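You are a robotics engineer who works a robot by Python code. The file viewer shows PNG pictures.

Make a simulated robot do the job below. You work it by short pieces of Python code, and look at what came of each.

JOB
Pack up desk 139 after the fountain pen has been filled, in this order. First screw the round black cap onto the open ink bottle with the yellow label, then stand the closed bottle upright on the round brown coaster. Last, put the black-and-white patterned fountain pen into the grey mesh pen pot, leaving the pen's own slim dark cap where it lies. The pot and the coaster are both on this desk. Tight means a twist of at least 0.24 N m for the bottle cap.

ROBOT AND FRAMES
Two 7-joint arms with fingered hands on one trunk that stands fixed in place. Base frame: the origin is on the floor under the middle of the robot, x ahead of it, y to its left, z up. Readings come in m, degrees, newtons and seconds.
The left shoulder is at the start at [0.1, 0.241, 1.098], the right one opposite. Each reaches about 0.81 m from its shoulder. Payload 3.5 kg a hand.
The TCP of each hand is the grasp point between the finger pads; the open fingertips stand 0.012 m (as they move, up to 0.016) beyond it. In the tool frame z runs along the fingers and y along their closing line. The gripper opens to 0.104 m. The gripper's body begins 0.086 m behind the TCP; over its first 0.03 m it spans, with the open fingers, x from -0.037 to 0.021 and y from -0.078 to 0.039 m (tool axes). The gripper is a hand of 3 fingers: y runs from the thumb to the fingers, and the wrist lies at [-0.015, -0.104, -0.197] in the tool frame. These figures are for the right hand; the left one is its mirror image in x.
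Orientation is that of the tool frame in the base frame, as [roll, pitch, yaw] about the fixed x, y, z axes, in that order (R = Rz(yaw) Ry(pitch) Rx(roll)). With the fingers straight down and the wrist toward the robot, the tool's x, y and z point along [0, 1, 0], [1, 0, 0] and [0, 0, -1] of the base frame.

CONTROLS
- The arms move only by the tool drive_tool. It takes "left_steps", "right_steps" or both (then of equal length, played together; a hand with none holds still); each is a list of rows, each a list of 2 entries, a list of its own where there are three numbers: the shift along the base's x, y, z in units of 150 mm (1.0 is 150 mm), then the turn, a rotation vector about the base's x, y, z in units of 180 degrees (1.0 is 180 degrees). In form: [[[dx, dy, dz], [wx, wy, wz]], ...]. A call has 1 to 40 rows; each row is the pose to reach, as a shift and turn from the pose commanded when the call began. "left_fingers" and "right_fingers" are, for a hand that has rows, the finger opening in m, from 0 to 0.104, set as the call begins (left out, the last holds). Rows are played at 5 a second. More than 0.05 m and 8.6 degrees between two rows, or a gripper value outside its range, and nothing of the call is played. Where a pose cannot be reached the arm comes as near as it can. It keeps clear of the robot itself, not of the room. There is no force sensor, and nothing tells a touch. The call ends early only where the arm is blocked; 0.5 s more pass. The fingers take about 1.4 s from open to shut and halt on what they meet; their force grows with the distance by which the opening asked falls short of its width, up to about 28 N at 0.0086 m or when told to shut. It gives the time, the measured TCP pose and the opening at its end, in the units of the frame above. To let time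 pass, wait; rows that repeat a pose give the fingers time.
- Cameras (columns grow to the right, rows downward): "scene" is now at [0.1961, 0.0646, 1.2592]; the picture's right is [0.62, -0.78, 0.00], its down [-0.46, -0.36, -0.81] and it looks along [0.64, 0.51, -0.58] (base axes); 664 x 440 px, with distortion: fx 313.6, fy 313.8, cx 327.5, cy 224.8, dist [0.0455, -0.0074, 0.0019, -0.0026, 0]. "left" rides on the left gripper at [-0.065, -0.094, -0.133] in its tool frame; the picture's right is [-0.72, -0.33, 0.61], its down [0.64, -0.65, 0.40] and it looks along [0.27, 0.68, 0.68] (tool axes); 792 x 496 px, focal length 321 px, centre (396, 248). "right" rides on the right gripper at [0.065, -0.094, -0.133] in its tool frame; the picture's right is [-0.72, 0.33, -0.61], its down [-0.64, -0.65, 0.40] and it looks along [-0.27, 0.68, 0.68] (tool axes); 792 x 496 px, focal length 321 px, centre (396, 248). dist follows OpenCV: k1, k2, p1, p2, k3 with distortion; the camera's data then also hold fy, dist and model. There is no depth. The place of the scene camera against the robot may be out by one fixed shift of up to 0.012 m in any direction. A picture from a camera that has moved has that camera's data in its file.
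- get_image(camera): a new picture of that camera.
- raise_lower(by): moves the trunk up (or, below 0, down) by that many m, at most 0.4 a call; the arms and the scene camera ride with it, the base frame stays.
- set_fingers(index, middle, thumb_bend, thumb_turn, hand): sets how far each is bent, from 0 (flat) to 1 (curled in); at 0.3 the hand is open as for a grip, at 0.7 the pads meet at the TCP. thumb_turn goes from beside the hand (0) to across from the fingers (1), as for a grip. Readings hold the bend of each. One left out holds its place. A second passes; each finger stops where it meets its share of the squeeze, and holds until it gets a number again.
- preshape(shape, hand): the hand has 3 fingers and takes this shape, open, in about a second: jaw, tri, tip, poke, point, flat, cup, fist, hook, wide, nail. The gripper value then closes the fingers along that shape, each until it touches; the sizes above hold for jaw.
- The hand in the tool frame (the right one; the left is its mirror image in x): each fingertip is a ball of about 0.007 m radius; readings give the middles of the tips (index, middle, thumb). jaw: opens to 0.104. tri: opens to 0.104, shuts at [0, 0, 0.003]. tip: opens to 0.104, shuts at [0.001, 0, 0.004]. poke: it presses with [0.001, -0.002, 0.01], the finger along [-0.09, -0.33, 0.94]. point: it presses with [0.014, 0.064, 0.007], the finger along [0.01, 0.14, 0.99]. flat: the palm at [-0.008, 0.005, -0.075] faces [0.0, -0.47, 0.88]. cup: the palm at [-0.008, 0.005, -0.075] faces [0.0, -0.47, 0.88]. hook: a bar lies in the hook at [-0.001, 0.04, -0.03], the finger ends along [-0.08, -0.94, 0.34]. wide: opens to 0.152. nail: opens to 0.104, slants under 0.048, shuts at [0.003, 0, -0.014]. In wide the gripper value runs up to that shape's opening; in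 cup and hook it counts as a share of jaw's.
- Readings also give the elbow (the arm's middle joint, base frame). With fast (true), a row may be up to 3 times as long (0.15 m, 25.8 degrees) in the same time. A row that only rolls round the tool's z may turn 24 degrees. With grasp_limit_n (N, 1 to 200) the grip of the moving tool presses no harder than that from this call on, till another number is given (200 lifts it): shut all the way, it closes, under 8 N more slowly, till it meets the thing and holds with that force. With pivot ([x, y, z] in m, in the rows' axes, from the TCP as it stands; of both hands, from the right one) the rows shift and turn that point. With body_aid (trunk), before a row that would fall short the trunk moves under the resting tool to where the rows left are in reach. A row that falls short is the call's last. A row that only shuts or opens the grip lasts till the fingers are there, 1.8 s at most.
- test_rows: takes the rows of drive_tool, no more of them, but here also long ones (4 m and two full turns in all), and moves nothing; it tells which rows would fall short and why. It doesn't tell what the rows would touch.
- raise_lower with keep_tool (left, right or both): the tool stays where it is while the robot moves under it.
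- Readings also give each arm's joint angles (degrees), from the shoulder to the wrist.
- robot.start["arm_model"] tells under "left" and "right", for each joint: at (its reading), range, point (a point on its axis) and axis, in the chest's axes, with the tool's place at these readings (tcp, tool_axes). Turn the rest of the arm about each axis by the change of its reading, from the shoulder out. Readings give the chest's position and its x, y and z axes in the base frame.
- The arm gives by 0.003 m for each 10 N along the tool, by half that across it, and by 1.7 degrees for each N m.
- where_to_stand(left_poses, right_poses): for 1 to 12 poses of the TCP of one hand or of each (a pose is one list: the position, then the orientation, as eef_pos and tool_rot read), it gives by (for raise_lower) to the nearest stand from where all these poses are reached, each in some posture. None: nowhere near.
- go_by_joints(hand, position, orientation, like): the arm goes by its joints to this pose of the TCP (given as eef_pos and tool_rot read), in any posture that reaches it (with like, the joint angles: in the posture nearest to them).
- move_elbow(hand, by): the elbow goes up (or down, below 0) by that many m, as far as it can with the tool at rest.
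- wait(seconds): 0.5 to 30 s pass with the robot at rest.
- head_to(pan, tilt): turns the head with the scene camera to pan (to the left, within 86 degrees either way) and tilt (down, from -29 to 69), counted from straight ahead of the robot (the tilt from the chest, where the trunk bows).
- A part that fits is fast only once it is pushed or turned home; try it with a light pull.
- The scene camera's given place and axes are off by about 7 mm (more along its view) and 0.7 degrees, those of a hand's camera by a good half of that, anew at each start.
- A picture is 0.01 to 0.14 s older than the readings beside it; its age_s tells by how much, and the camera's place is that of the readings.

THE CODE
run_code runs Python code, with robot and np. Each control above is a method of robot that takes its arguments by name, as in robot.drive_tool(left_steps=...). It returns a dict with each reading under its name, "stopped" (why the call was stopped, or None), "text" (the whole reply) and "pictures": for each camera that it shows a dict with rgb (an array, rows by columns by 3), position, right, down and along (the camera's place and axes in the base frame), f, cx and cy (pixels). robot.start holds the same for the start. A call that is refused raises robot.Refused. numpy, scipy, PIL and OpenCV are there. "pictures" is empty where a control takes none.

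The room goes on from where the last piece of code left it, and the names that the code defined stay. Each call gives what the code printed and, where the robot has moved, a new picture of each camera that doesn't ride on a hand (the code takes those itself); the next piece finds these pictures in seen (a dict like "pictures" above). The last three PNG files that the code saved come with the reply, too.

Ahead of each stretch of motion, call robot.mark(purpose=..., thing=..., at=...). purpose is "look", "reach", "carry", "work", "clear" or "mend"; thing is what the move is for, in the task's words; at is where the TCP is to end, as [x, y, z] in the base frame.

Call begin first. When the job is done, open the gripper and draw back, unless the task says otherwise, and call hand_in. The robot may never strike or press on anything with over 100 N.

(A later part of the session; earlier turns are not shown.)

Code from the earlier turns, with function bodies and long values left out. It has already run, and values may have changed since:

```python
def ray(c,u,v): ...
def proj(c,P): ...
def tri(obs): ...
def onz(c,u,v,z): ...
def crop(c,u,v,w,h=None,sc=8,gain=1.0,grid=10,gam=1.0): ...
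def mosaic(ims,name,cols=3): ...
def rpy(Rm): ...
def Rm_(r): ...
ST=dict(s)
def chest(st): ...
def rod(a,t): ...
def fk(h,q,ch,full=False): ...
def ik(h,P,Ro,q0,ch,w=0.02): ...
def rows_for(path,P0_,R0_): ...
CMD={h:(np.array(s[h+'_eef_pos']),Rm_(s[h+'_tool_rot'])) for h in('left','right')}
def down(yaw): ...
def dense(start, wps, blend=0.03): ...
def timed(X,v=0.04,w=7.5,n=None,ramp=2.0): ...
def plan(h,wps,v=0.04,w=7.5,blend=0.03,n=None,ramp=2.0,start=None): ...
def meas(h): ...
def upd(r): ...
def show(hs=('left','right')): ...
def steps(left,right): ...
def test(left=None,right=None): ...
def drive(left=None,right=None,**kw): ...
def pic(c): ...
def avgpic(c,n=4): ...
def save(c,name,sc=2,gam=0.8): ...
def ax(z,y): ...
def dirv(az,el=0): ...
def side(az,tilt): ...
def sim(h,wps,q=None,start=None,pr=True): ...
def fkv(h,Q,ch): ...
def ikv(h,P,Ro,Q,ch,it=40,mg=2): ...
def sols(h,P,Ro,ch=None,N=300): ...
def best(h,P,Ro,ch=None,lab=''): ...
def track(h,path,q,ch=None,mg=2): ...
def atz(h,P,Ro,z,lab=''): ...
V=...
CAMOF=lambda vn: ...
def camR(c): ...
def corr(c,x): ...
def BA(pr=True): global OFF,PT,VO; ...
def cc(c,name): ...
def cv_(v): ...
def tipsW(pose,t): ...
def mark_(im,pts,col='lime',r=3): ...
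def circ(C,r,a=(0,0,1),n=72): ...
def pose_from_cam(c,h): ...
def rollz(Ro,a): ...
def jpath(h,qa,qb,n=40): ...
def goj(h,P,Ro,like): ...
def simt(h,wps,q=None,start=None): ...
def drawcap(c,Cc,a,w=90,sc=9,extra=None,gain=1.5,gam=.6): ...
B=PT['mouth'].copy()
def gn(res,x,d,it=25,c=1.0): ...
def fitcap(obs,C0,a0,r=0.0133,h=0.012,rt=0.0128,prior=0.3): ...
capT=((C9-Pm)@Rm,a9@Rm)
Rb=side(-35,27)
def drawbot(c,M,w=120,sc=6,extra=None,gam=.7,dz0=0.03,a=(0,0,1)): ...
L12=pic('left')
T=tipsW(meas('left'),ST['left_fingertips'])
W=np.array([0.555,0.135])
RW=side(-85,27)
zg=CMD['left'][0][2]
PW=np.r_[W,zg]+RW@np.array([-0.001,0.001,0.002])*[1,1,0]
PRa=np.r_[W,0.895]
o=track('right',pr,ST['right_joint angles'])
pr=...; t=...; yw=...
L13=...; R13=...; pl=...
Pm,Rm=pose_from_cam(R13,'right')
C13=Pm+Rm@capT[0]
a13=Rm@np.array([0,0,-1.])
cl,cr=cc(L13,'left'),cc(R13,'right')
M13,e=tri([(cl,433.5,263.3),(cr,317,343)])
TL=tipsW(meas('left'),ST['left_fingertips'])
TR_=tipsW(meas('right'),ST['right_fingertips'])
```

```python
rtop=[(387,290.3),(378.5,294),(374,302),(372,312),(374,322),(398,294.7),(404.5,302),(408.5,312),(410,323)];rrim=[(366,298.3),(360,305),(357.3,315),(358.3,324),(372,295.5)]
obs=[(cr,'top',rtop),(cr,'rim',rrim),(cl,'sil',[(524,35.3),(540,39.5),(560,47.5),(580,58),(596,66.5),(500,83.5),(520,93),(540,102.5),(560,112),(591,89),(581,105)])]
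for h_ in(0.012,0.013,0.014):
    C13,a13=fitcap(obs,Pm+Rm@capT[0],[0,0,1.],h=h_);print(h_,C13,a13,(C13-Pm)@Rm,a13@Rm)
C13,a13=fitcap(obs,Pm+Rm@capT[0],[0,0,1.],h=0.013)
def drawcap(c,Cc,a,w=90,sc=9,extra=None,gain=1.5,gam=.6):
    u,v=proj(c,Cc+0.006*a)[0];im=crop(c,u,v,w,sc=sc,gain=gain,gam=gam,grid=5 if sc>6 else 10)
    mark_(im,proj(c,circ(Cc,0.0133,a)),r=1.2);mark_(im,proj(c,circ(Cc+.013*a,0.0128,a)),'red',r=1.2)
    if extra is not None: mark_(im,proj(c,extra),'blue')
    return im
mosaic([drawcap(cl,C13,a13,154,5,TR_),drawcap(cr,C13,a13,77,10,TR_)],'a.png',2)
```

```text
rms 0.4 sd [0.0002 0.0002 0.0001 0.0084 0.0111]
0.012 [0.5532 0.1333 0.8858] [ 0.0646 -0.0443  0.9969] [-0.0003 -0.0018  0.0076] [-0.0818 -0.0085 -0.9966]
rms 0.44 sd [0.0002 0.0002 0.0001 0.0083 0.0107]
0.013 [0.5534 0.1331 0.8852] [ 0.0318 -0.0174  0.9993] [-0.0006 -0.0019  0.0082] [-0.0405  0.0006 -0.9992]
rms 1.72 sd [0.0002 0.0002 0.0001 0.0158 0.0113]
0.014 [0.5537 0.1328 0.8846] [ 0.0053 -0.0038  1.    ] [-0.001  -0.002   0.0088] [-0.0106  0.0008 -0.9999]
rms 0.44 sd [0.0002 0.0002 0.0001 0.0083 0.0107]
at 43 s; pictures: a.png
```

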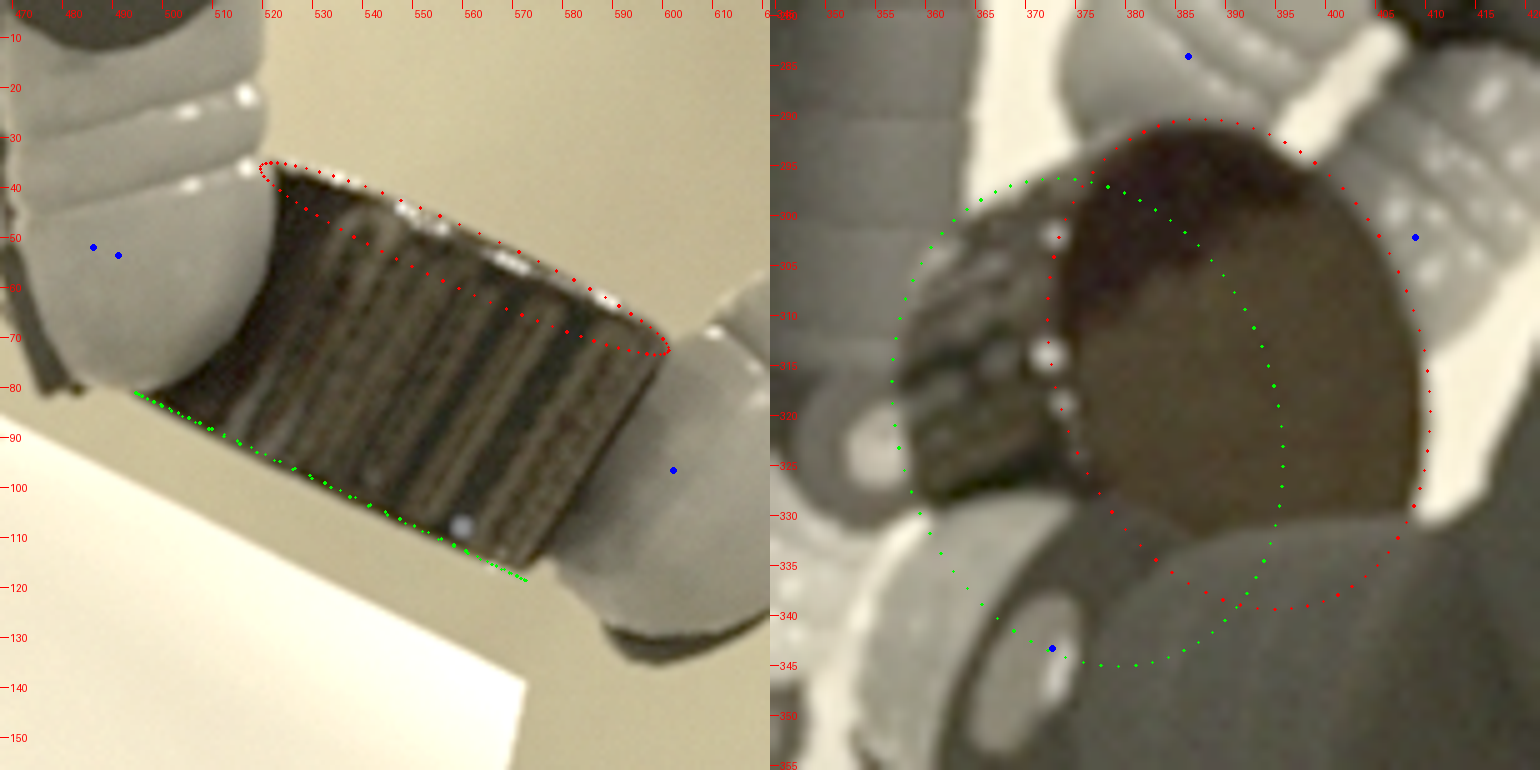

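```python
d=M13+[0,0,0.006]-C13
Pn=CMD['right'][0]+d
robot.mark(purpose='carry',thing='round black cap',at=(Pn-[0,0,0.01]).tolist())
pr=plan('right',[(Pn,down(156))],v=0.018);t=test(right=pr)
if 'every row is in reach' not in t['text']:
    pr=plan('right',[(Pn,down(153))],v=0.018);t=test(right=pr)
if 'every row is in reach' in t['text']:
    drive(right=pr);show(['left'])
    L14=pic('left');R14=pic('right');cl,cr=cc(L14,'left'),cc(R14,'right');C14=C13+d
    print(pose_from_cam(R14,'right')[0],pose_from_cam(L14,'left')[0])
    ims=[]
    for c,w,sc in((cl,110,7),(cr,96,8)):
        u,v=proj(c,M13+[0,0,0.003])[0];im=crop(c,u,v,w,sc=sc,gain=1.3,gam=.65,grid=5)
        for Cc,r_,col in((C14,.0133,'yellow'),(C14+.013*a13,.0128,'red'),(M13,.0105,'lime'),(M13-[0,0,.0135],.0115,'blue')): mark_(im,proj(c,circ(Cc,r_,n=48)),col,r=1.2)
        ims.append(im)
    mosaic(ims,'a.png',2)
```

```text
right hand would fall short: row 4, 5, 6 (row 4: joint 7 at its end (1 is at the shoulder); short by 0.003 m and 0.0 degrees; another posture of the arm reaches the last pose; with body_aid the robot looks for a place from which the rows are in reach)
right fingertips at the last pose, as now bent (base frame): [[0.554, 0.154, 0.827], [0.57, 0.147, 0.827], [0.545, 0.119, 0.829]]
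every row is in reach
right fingertips at the last pose, as now bent (base frame): [[0.555, 0.154, 0.827], [0.57, 0.146, 0.827], [0.544, 0.119, 0.829]]
t 45.0 stopped None chest [0.0805, -0.0003, 1.1016]
right [0.5524, 0.1369, 0.8291] [180.0, 0.0, 153.0] w 0.0235 err mm [-1.4  0.1 -1.9] deg [0. 0. 0.]
   q [99.0, 0.2, -98.1, 70.8, -98.1, 44.4, -168.7] elbow [0.4032, -0.2146, 1.0699] tips [[0.0064, 0.016, 0.0043], [-0.0116, 0.0167, 0.0043], [0.0011, -0.0201, 0.0018]]
t 45.0 stopped None chest [0.0805, -0.0003, 1.1016]
left [0.5566, 0.1319, 0.7769] [179.5, 63.2, 94.7] w 0.0277 err mm [ 0.4 -1.   0.4] deg [-0.18 -0.24  0.15]
   q [73.5, 55.8, -98.9, 99.4, 104.3, 9.9, 37.1] elbow [0.268, 0.4762, 0.9977] tips [[-0.0043, 0.0209, 0.0042], [0.0108, 0.022, 0.004], [0.0002, -0.0255, 0.0025]]
[0.5537 0.1367 0.8296] [0.5568 0.1309 0.7773]
at 45 s; pictures: scene, a.png
```

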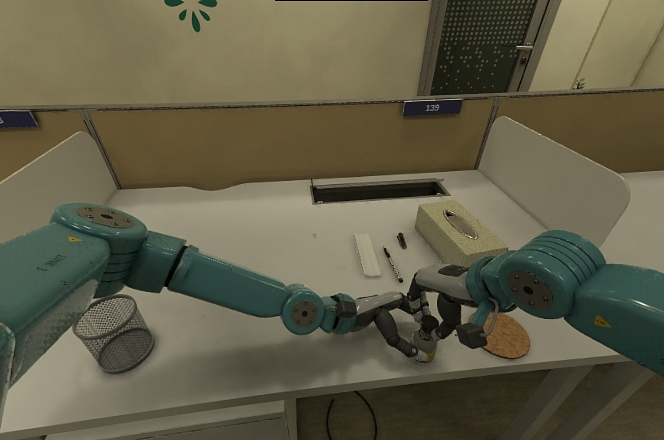

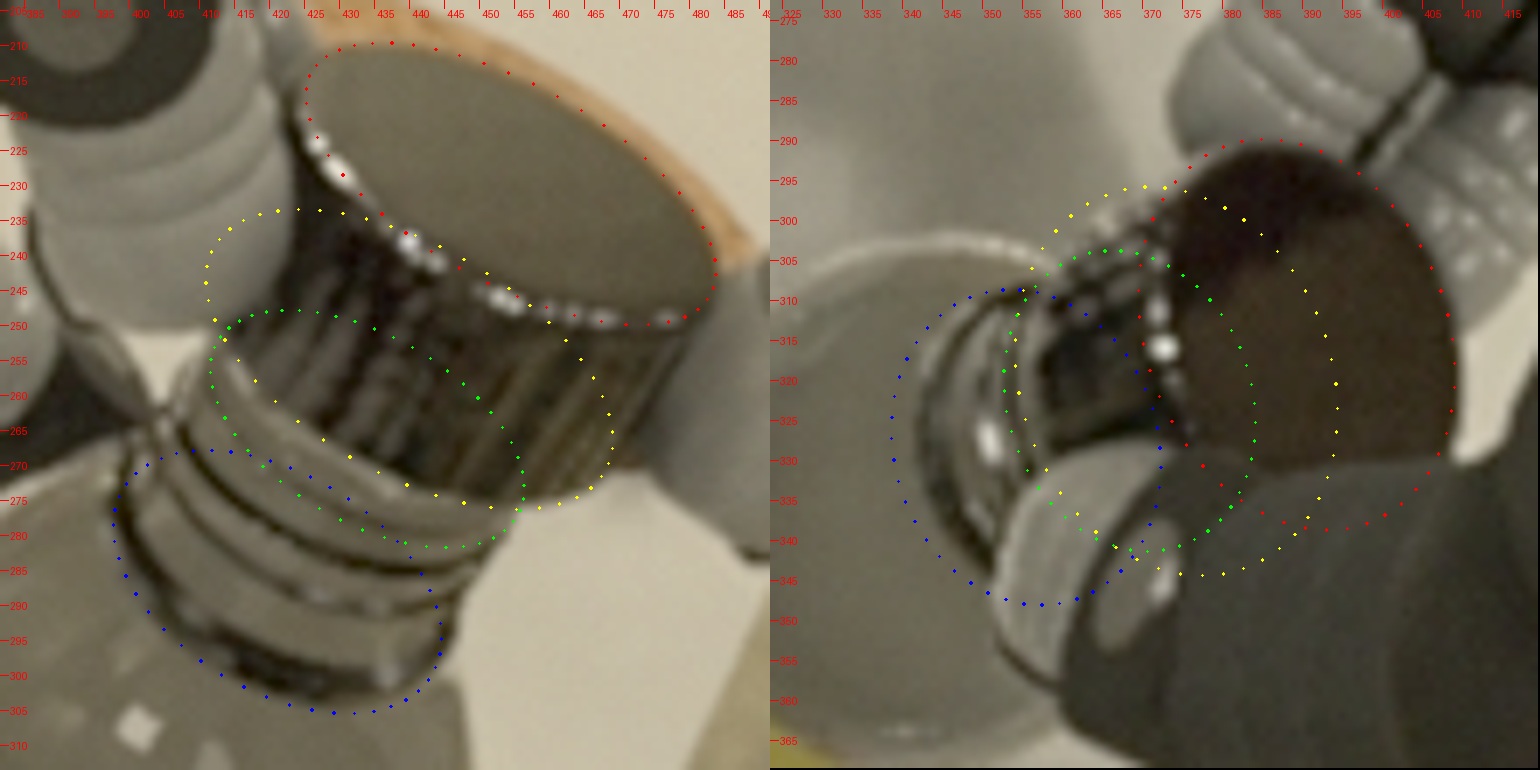

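```python
def look2(C=None,name='a.png',M=None):
    global cl,cr,Lx,Rx
    M=M13 if M is None else M
    Lx=pic('left');Rx=pic('right');cl,cr=cc(Lx,'left'),cc(Rx,'right');ims=[]
    print('cam poses',pose_from_cam(Rx,'right')[0],pose_from_cam(Lx,'left')[0])
    for c,w,sc in((cl,110,7),(cr,96,8)):
        u,v=proj(c,M+[0,0,-0.005])[0];im=crop(c,u,v,w,sc=sc,gain=1.3,gam=.65,grid=5)
        for Cc,r_,col in((C,.0133,'yellow'),(C+[0,0,.013],.0128,'red'),(M-[0,0,.0135],.0115,'blue')): mark_(im,proj(c,circ(Cc,r_,n=48)),col,r=1.2)
        ims.append(im)
    mosaic(ims,name,2)
Pn=CMD['right'][0]+[0,0,-0.0125]
drive(right=plan('right',[(Pn,down(153))],v=0.004,ramp=1));show(['left'])
look2(M13+[0,0,-0.0065])
```

```text
t 46.2 stopped None chest [0.0805, -0.0002, 1.1016]
right [0.5518, 0.1372, 0.8192] [179.9, 0.0, 153.0] w 0.0235 err mm [-2.   0.4  0.7] deg [ 0.09 -0.05  0.  ]
   q [97.9, 0.1, -98.7, 70.3, -98.9, 43.3, -168.8] elbow [0.3989, -0.215, 1.0648] tips [[0.0064, 0.016, 0.0043], [-0.0116, 0.0167, 0.0043], [0.0011, -0.0201, 0.0018]]
t 46.2 stopped None chest [0.0805, -0.0002, 1.1016]
left [0.5565, 0.1318, 0.7768] [179.5, 63.2, 94.7] w 0.0277 err mm [ 0.3 -1.1  0.3] deg [-0.18 -0.24  0.15]
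   q [73.5, 55.8, -98.9, 99.4, 104.4, 9.9, 37.0] elbow [0.268, 0.4762, 0.9977] tips [[-0.0043, 0.0209, 0.0042], [0.0096, 0.0213, 0.0038], [0.0002, -0.0255, 0.0025]]
cam poses [0.5535 0.1353 0.817 ] [0.5566 0.1309 0.7771]
at 46 s; pictures: scene, a.png
```

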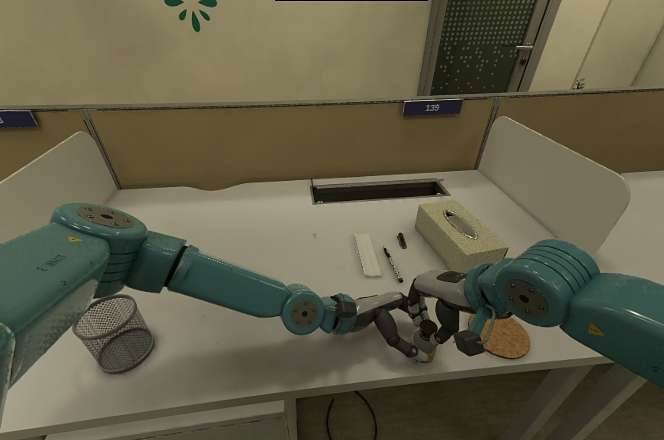

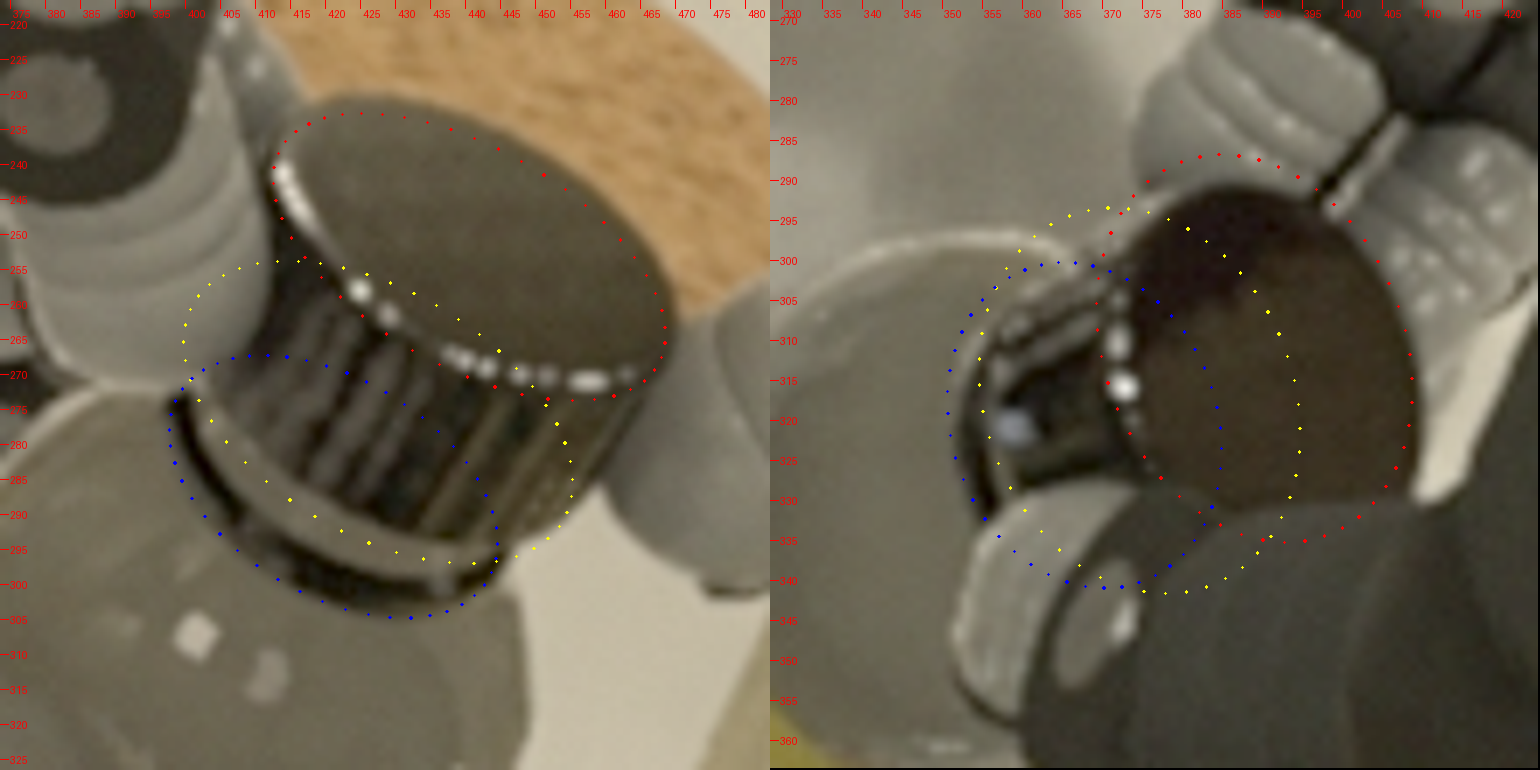

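```python
pv=np.array([-0.0025,0,0])
yaw=153.
AX=CMD['right'][0]+down(yaw)@pv;print(AX)
def stroke(y0,y1,z0,z1,w=8.0,ramp=1.5):
    n=int(np.ceil(abs(y1-y0)/w+ramp));tt=np.linspace(0,n,n*50+1);vv=np.minimum(1,np.minimum(tt,n-tt)/ramp);c=np.r_[0,np.cumsum((vv[1:]+vv[:-1])/2)];c=(c/c[-1])[50::50]
    return [(np.r_[AX[:2],z0+(z1-z0)*s_]-down(y0+(y1-y0)*s_)@pv,down(y0+(y1-y0)*s_)) for s_ in c]
z0=CMD['right'][0][2]
for y1 in(63,68,73):
    pr=stroke(153,y1,z0-0.0007,z0-0.0017);t=test(right=pr)
    if 'every row is in reach' in t['text']: break
print(y1,len(pr))
if 'every row is in reach' in t['text']:
    robot.mark(purpose='work',thing='round black cap',at=pr[-1][0].tolist())
    drive(right=pr,right_fingers=0.0,grasp_limit_n=200);show(['left']);yaw=y1
    look2(M13+[0,0,-0.0065]);save(Rx,'right.png')
```

```text
[0.556  0.1357 0.8185]
every row is in reach
right fingertips at the last pose, as now bent (base frame): [[0.573, 0.136, 0.813], [0.566, 0.121, 0.813], [0.539, 0.148, 0.815]]
63 13
t 49.1 stopped None chest [0.08, 0.0004, 1.1034]
right [0.5563, 0.1372, 0.8174] [-179.9, -0.5, 64.7] w 0.0162 err mm [-0.8 -0.7  0.6] deg [ 0.49 -0.13  1.7 ]
   q [89.8, -23.4, -90.0, 51.8, -139.0, 93.5, -79.1] elbow [0.3594, -0.0946, 1.0361] tips [[0.0039, 0.0142, 0.004], [-0.011, 0.0138, 0.0036], [0.0032, -0.0173, 0.0026]]
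t 49.1 stopped None chest [0.08, 0.0004, 1.1034]
left [0.5563, 0.1316, 0.7767] [179.3, 63.2, 94.5] w 0.0275 err mm [ 0.1 -1.3  0.2] deg [-0.17 -0.33  0.12]
   q [72.9, 55.6, -98.4, 99.0, 103.3, 9.8, 37.8] elbow [0.265, 0.4762, 0.9971] tips [[-0.0043, 0.0209, 0.0042], [0.0096, 0.0213, 0.0038], [0.0002, -0.0255, 0.0025]]
cam poses [0.5564 0.1371 0.8169] [0.5565 0.1306 0.777 ]
at 49 s; pictures: scene, a.png, right.png
```

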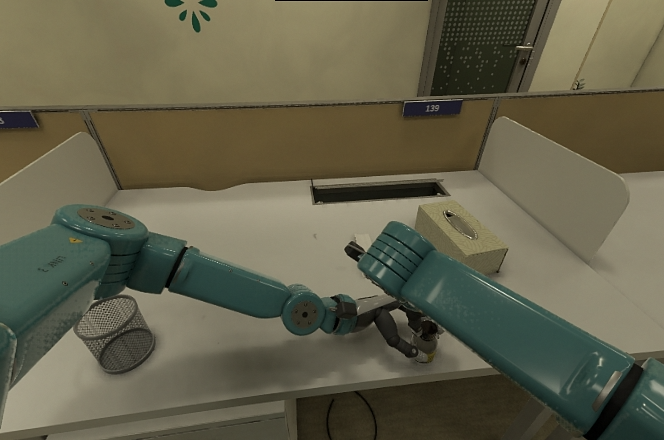

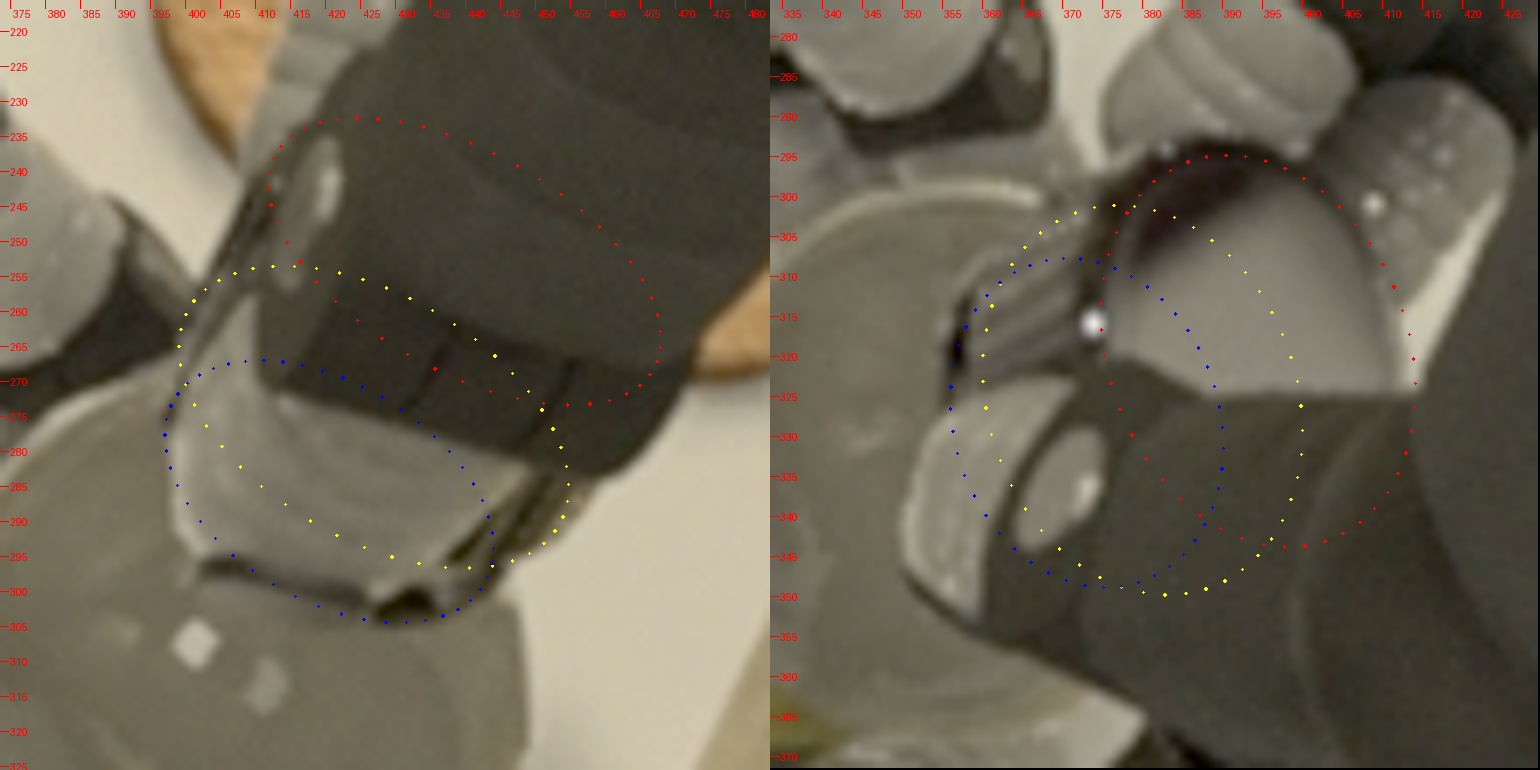

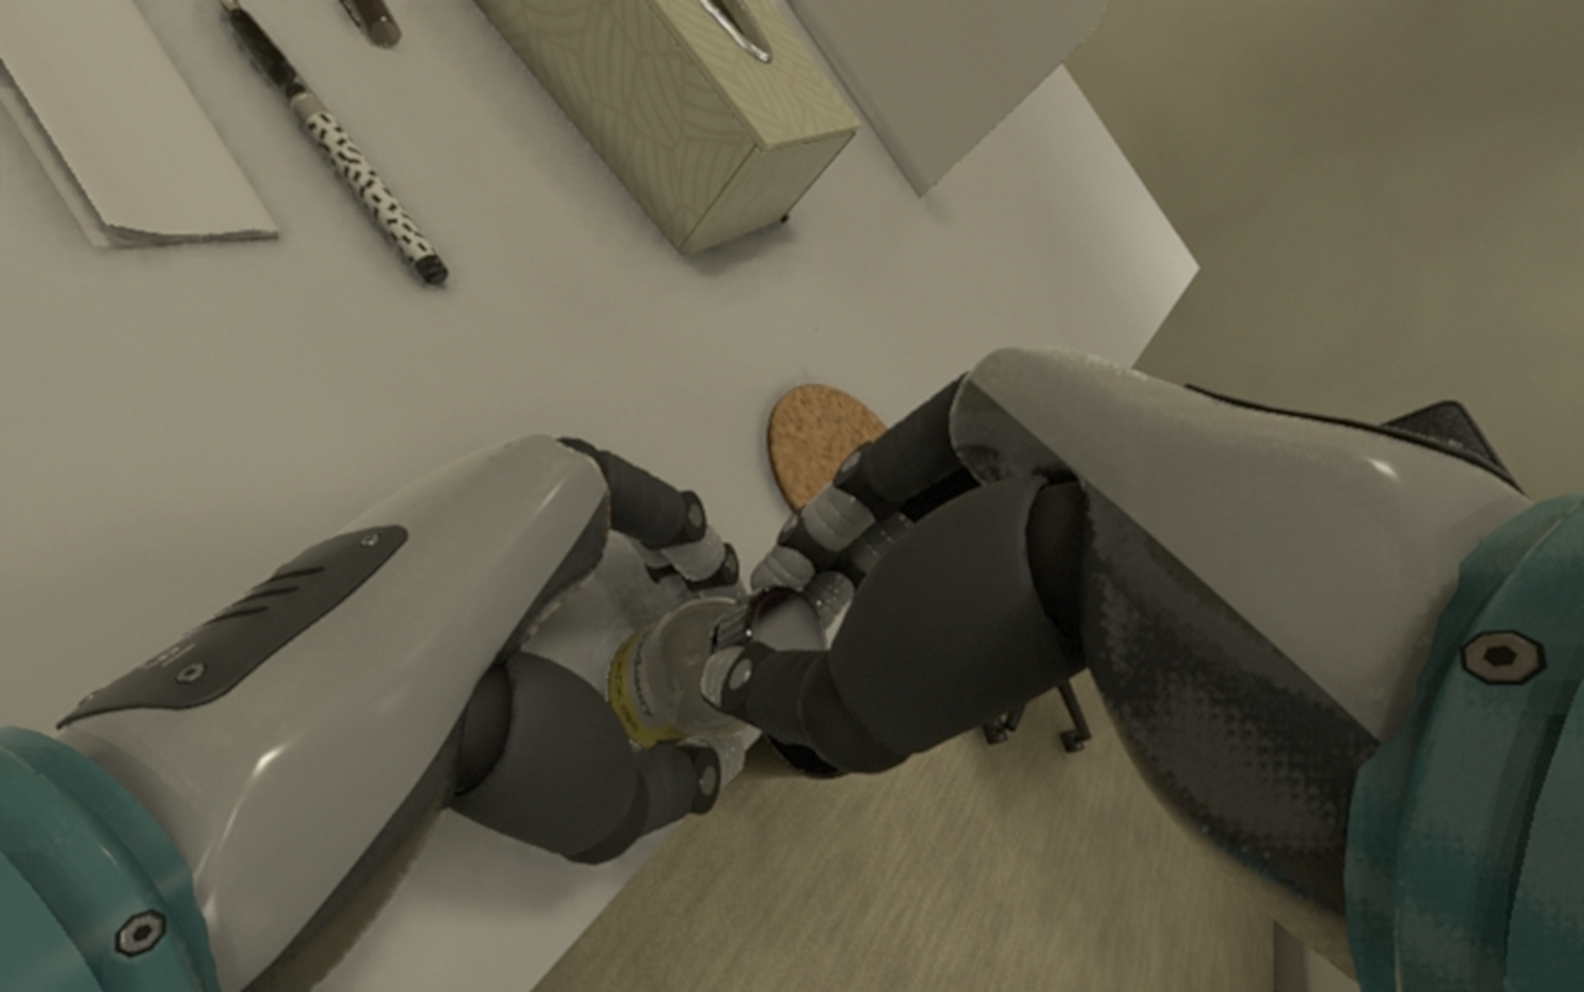

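```python
def back(zt,y1=155):
    global yaw
    pr=[CMD['right']]+stroke(yaw,y1,CMD['right'][0][2],zt,w=8.4,ramp=1.0)
    t=robot.test_rows(**steps(None,pr))
    if 'every row is in reach' not in t['text']:
        y1=152;pr=[CMD['right']]+stroke(yaw,y1,CMD['right'][0][2],zt,w=8.4,ramp=1.0);test(right=pr)
    drive(right=pr,right_fingers=0.04);yaw=y1
def turn(y1=68,dz=-0.0008,w=8.0):
    global yaw
    z=CMD['right'][0][2];pr=[CMD['right']]+stroke(yaw,y1,z,z+dz,w=w)
    drive(right=pr,right_fingers=0.0);show(['left']);yaw=y1
back(0.8180)
look2(M13+[0,0,-0.0065]);Lk=[Lx]
```

```text
t 53.3 stopped None chest [0.081, -0.0007, 1.1026]
right [0.554, 0.1358, 0.8178] [179.9, 0.0, 154.9] w 0.0396 err mm [ 0.3 -1.  -0.2] deg [ 0.09 -0.04 -0.1 ]
   q [102.0, -1.0, -105.5, 69.2, -90.4, 38.3, -172.3] elbow [0.4017, -0.2077, 1.0839] tips [[0.0064, 0.027, 0.0041], [-0.0104, 0.0265, 0.0047], [-0.0003, -0.0274, 0.0029]]
cam poses [0.5534 0.1351 0.8179] [0.5568 0.1311 0.7772]
at 53 s; pictures: scene, a.png
```

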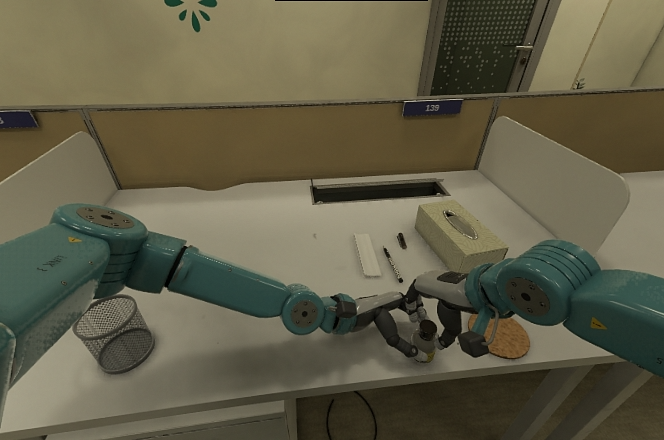

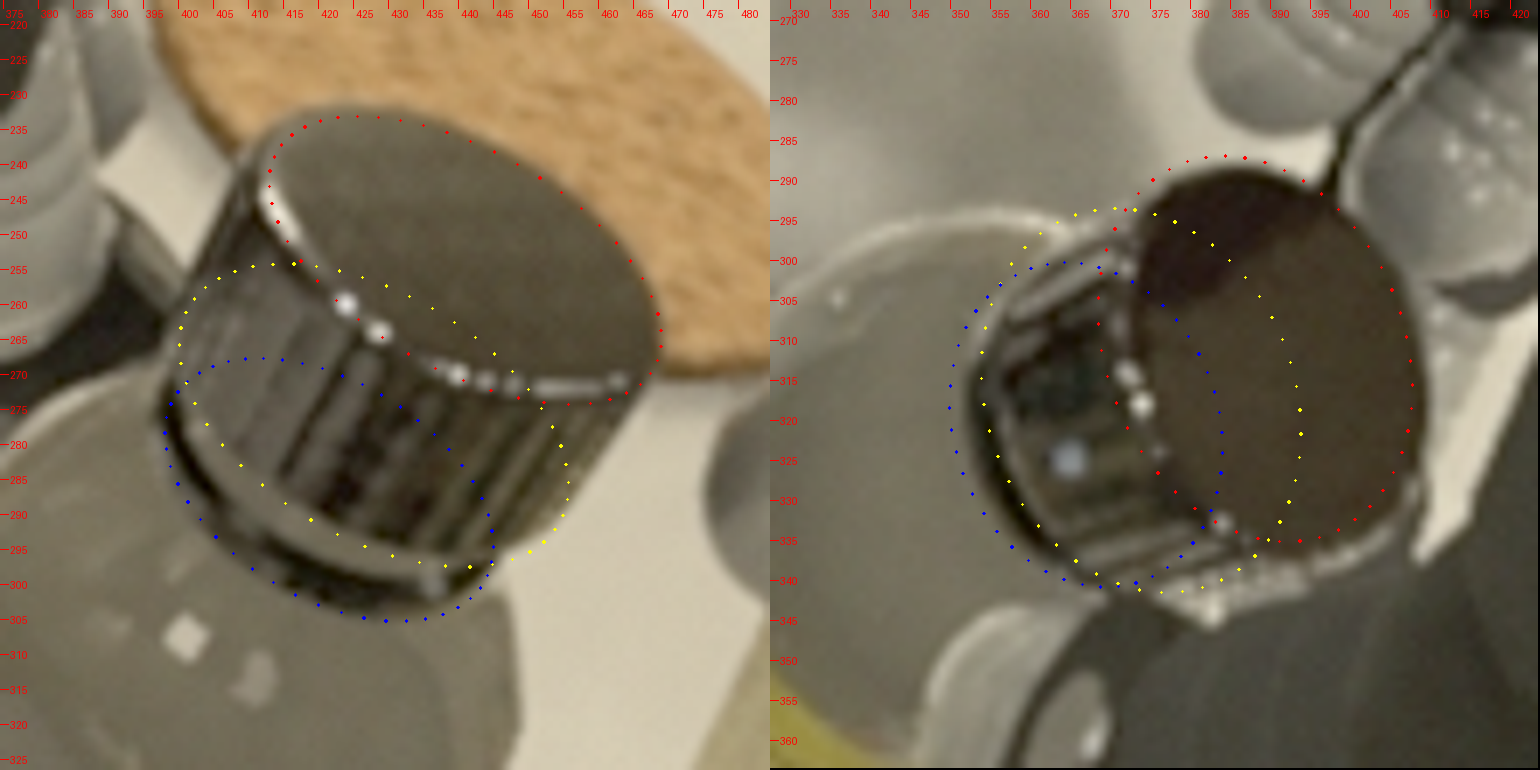

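```python
turn()
look2(M13+[0,0,-0.0075])
```

```text
t 57.0 stopped None chest [0.0814, -0.0009, 1.1031]
right [0.5537, 0.1382, 0.8173] [179.8, 0.1, 67.8] w 0.0163 err mm [-3.2  0.2  0.1] deg [-0.17 -0.15 -0.2 ]
   q [93.1, -22.2, -95.3, 54.3, -133.1, 90.4, -78.5] elbow [0.364, -0.0967, 1.0491] tips [[0.0005, 0.0151, 0.0036], [-0.0105, 0.0138, 0.0032], [0.0016, -0.0186, 0.0027]]
t 57.0 stopped None chest [0.0814, -0.0009, 1.1031]
left [0.5565, 0.1319, 0.7768] [179.5, 63.2, 94.7] w 0.0273 err mm [ 0.3 -1.   0.3] deg [-0.18 -0.24  0.15]
   q [73.0, 55.7, -98.4, 99.1, 103.5, 9.7, 37.7] elbow [0.2662, 0.4731, 0.9996] tips [[-0.0043, 0.0209, 0.0042], [0.0096, 0.0213, 0.0038], [0.0002, -0.0255, 0.0025]]
cam poses [0.5551 0.1378 0.8169] [0.5566 0.131  0.7771]
at 57 s; pictures: scene, a.png
```

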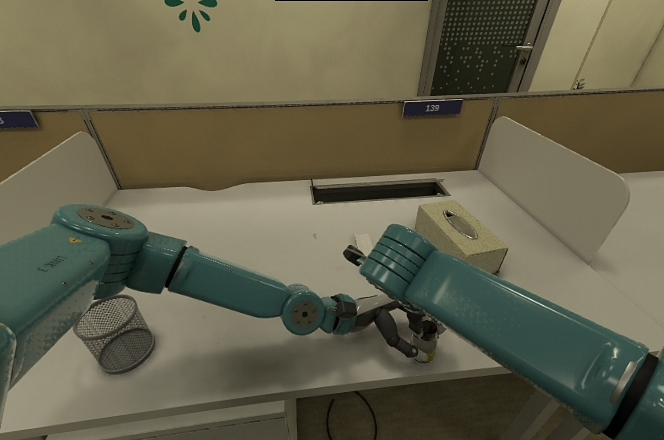

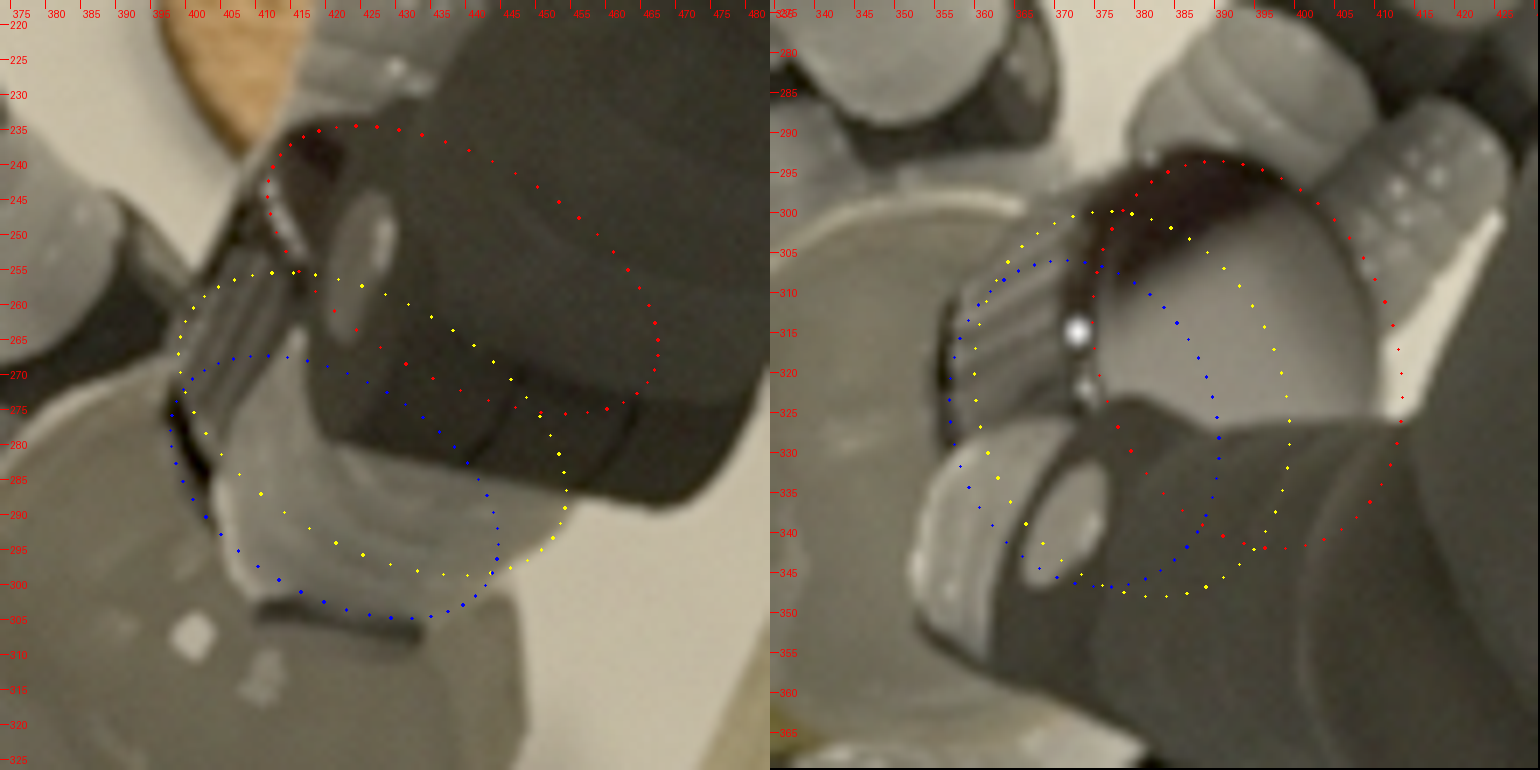

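```python
back(0.8175)
look2(M13+[0,0,-0.0075],'b.png');Lk.append(Lx)
turn()
look2(M13+[0,0,-0.008])
```

```text
t 61.2 stopped None chest [0.0814, -0.0011, 1.1029]
right [0.5531, 0.1356, 0.8177] [179.9, -0.2, 154.8] w 0.0387 err mm [-0.6 -1.2  0.2] deg [ 0.18  0.14 -0.2 ]
   q [98.3, 0.0, -99.9, 69.3, -95.4, 42.3, -172.7] elbow [0.4019, -0.2113, 1.0661] tips [[0.0059, 0.0269, 0.0035], [-0.0111, 0.0264, 0.0033], [-0.0002, -0.0279, 0.0029]]
cam poses [0.5531 0.1342 0.8158] [0.5568 0.131  0.7772]
t 65.1 stopped None chest [0.0803, -0.0015, 1.1022]
right [0.5554, 0.1382, 0.8175] [179.9, 0.0, 67.8] w 0.0153 err mm [-1.5  0.2  0.8] deg [-0.04 -0.09 -0.2 ]
   q [91.2, -22.1, -92.2, 54.5, -136.8, 92.0, -79.8] elbow [0.3647, -0.1012, 1.0396] tips [[0.0096, 0.0138, 0.0038], [-0.0115, 0.0147, 0.0035], [0.0016, -0.0172, 0.0033]]
t 65.1 stopped None chest [0.0803, -0.0015, 1.1022]
left [0.5569, 0.1325, 0.7783] [179.5, 63.2, 94.7] w 0.0266 err mm [ 0.7 -0.4  1.8] deg [-0.18 -0.24  0.15]
   q [73.4, 55.8, -98.5, 99.3, 104.2, 9.7, 37.1] elbow [0.2662, 0.4731, 0.9996] tips [[-0.0051, 0.0194, 0.0042], [0.012, 0.023, 0.0037], [0.0002, -0.0255, 0.0025]]
cam poses [0.5548 0.1376 0.8172] [0.5568 0.1306 0.7783]
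at 65 s; pictures: scene, b.png, a.png
```

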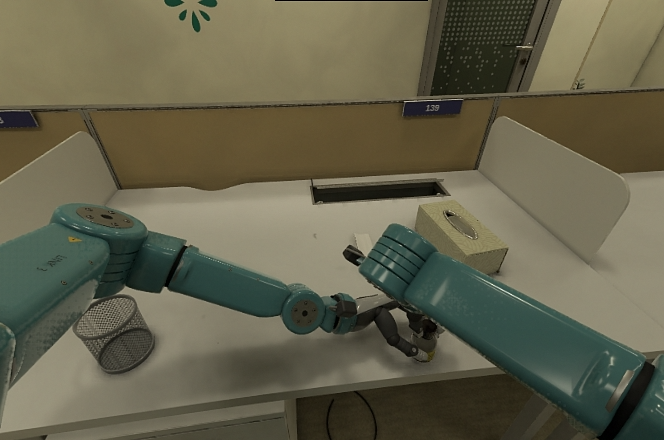

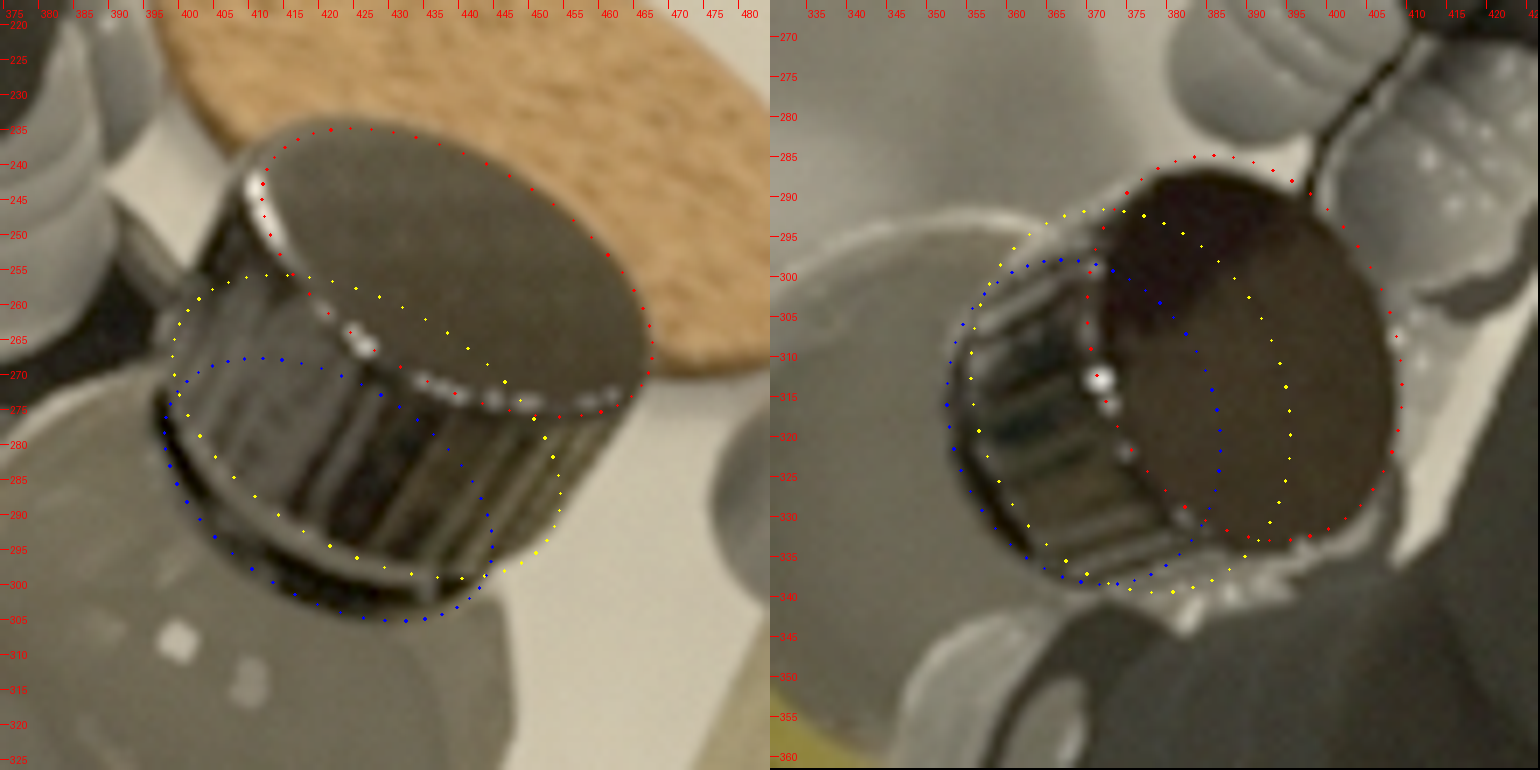

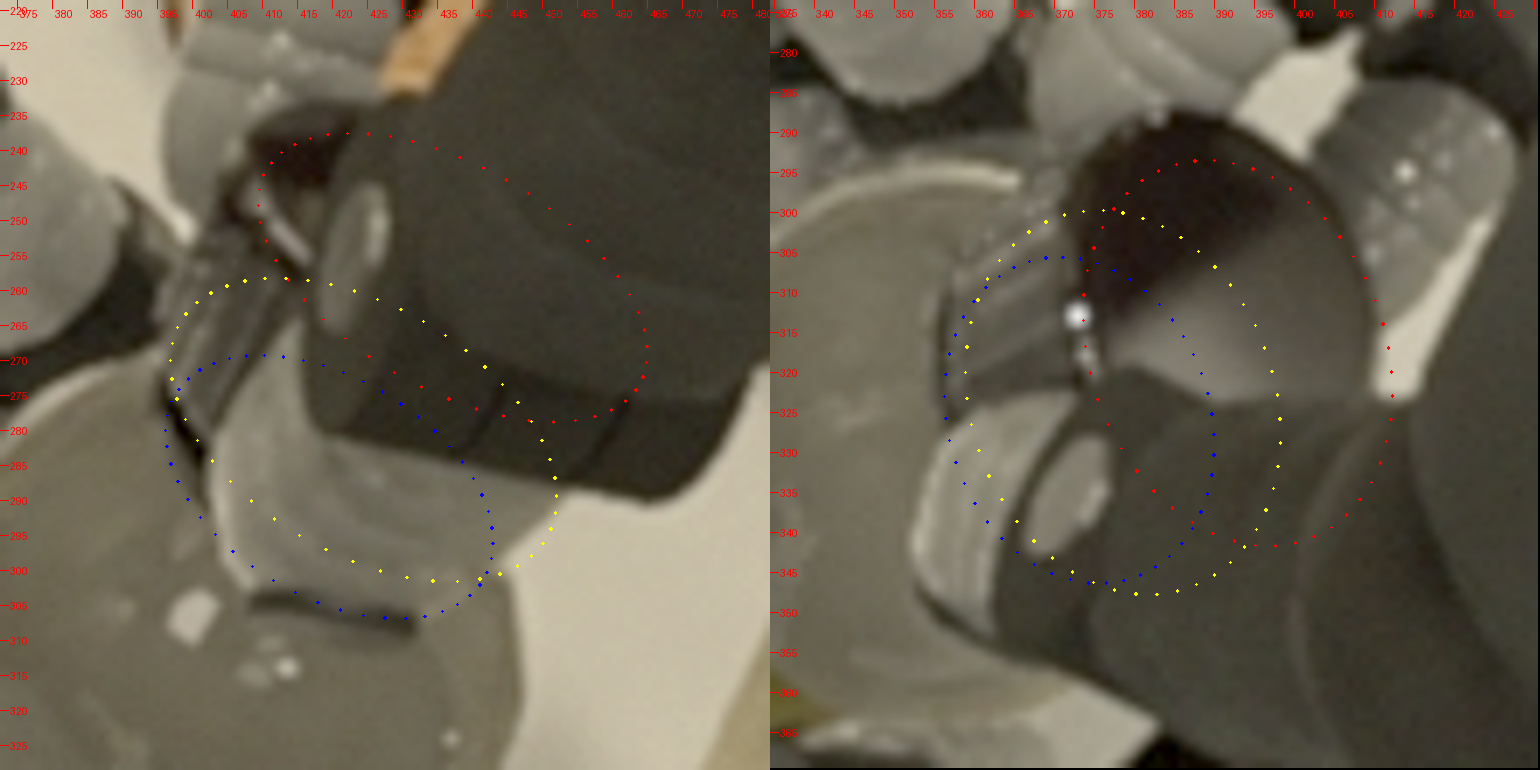

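```python
Lend3,Rend3=Lx,Rx
back(0.8168);show(['left'])
look2(M13+[0,0,-0.008],'b.png');Lk.append(Lx)
mosaic([crop(x,425,290,140,sc=4,gain=1.3,gam=.65) for x in Lk],'a.png')
```

```text
t 69.2 stopped None chest [0.0797, -0.0009, 1.1035]
right [0.5525, 0.1362, 0.819] [-180.0, -0.1, 154.6] w 0.0423 err mm [-1.2 -0.6  2.2] deg [ 0.04  0.09 -0.4 ]
   q [98.9, -0.4, -101.2, 68.8, -94.1, 41.3, -172.8] elbow [0.4031, -0.2102, 1.0706] tips [[0.0065, 0.0274, 0.0033], [-0.0106, 0.0279, 0.0032], [0.0004, -0.0287, 0.0018]]
t 69.2 stopped None chest [0.0797, -0.0009, 1.1035]
left [0.5561, 0.1325, 0.7763] [179.5, 63.2, 94.7] w 0.0269 err mm [-0.1 -0.4 -0.2] deg [-0.18 -0.24  0.15]
   q [72.7, 55.6, -98.1, 99.0, 103.1, 9.7, 37.9] elbow [0.2655, 0.474, 0.9971] tips [[-0.0053, 0.0193, 0.004], [0.0106, 0.0216, 0.0041], [0.0002, -0.0255, 0.0025]]
cam poses [0.5542 0.1342 0.8163] [0.5576 0.1321 0.7771]
at 69 s; pictures: scene, b.png, a.png
```

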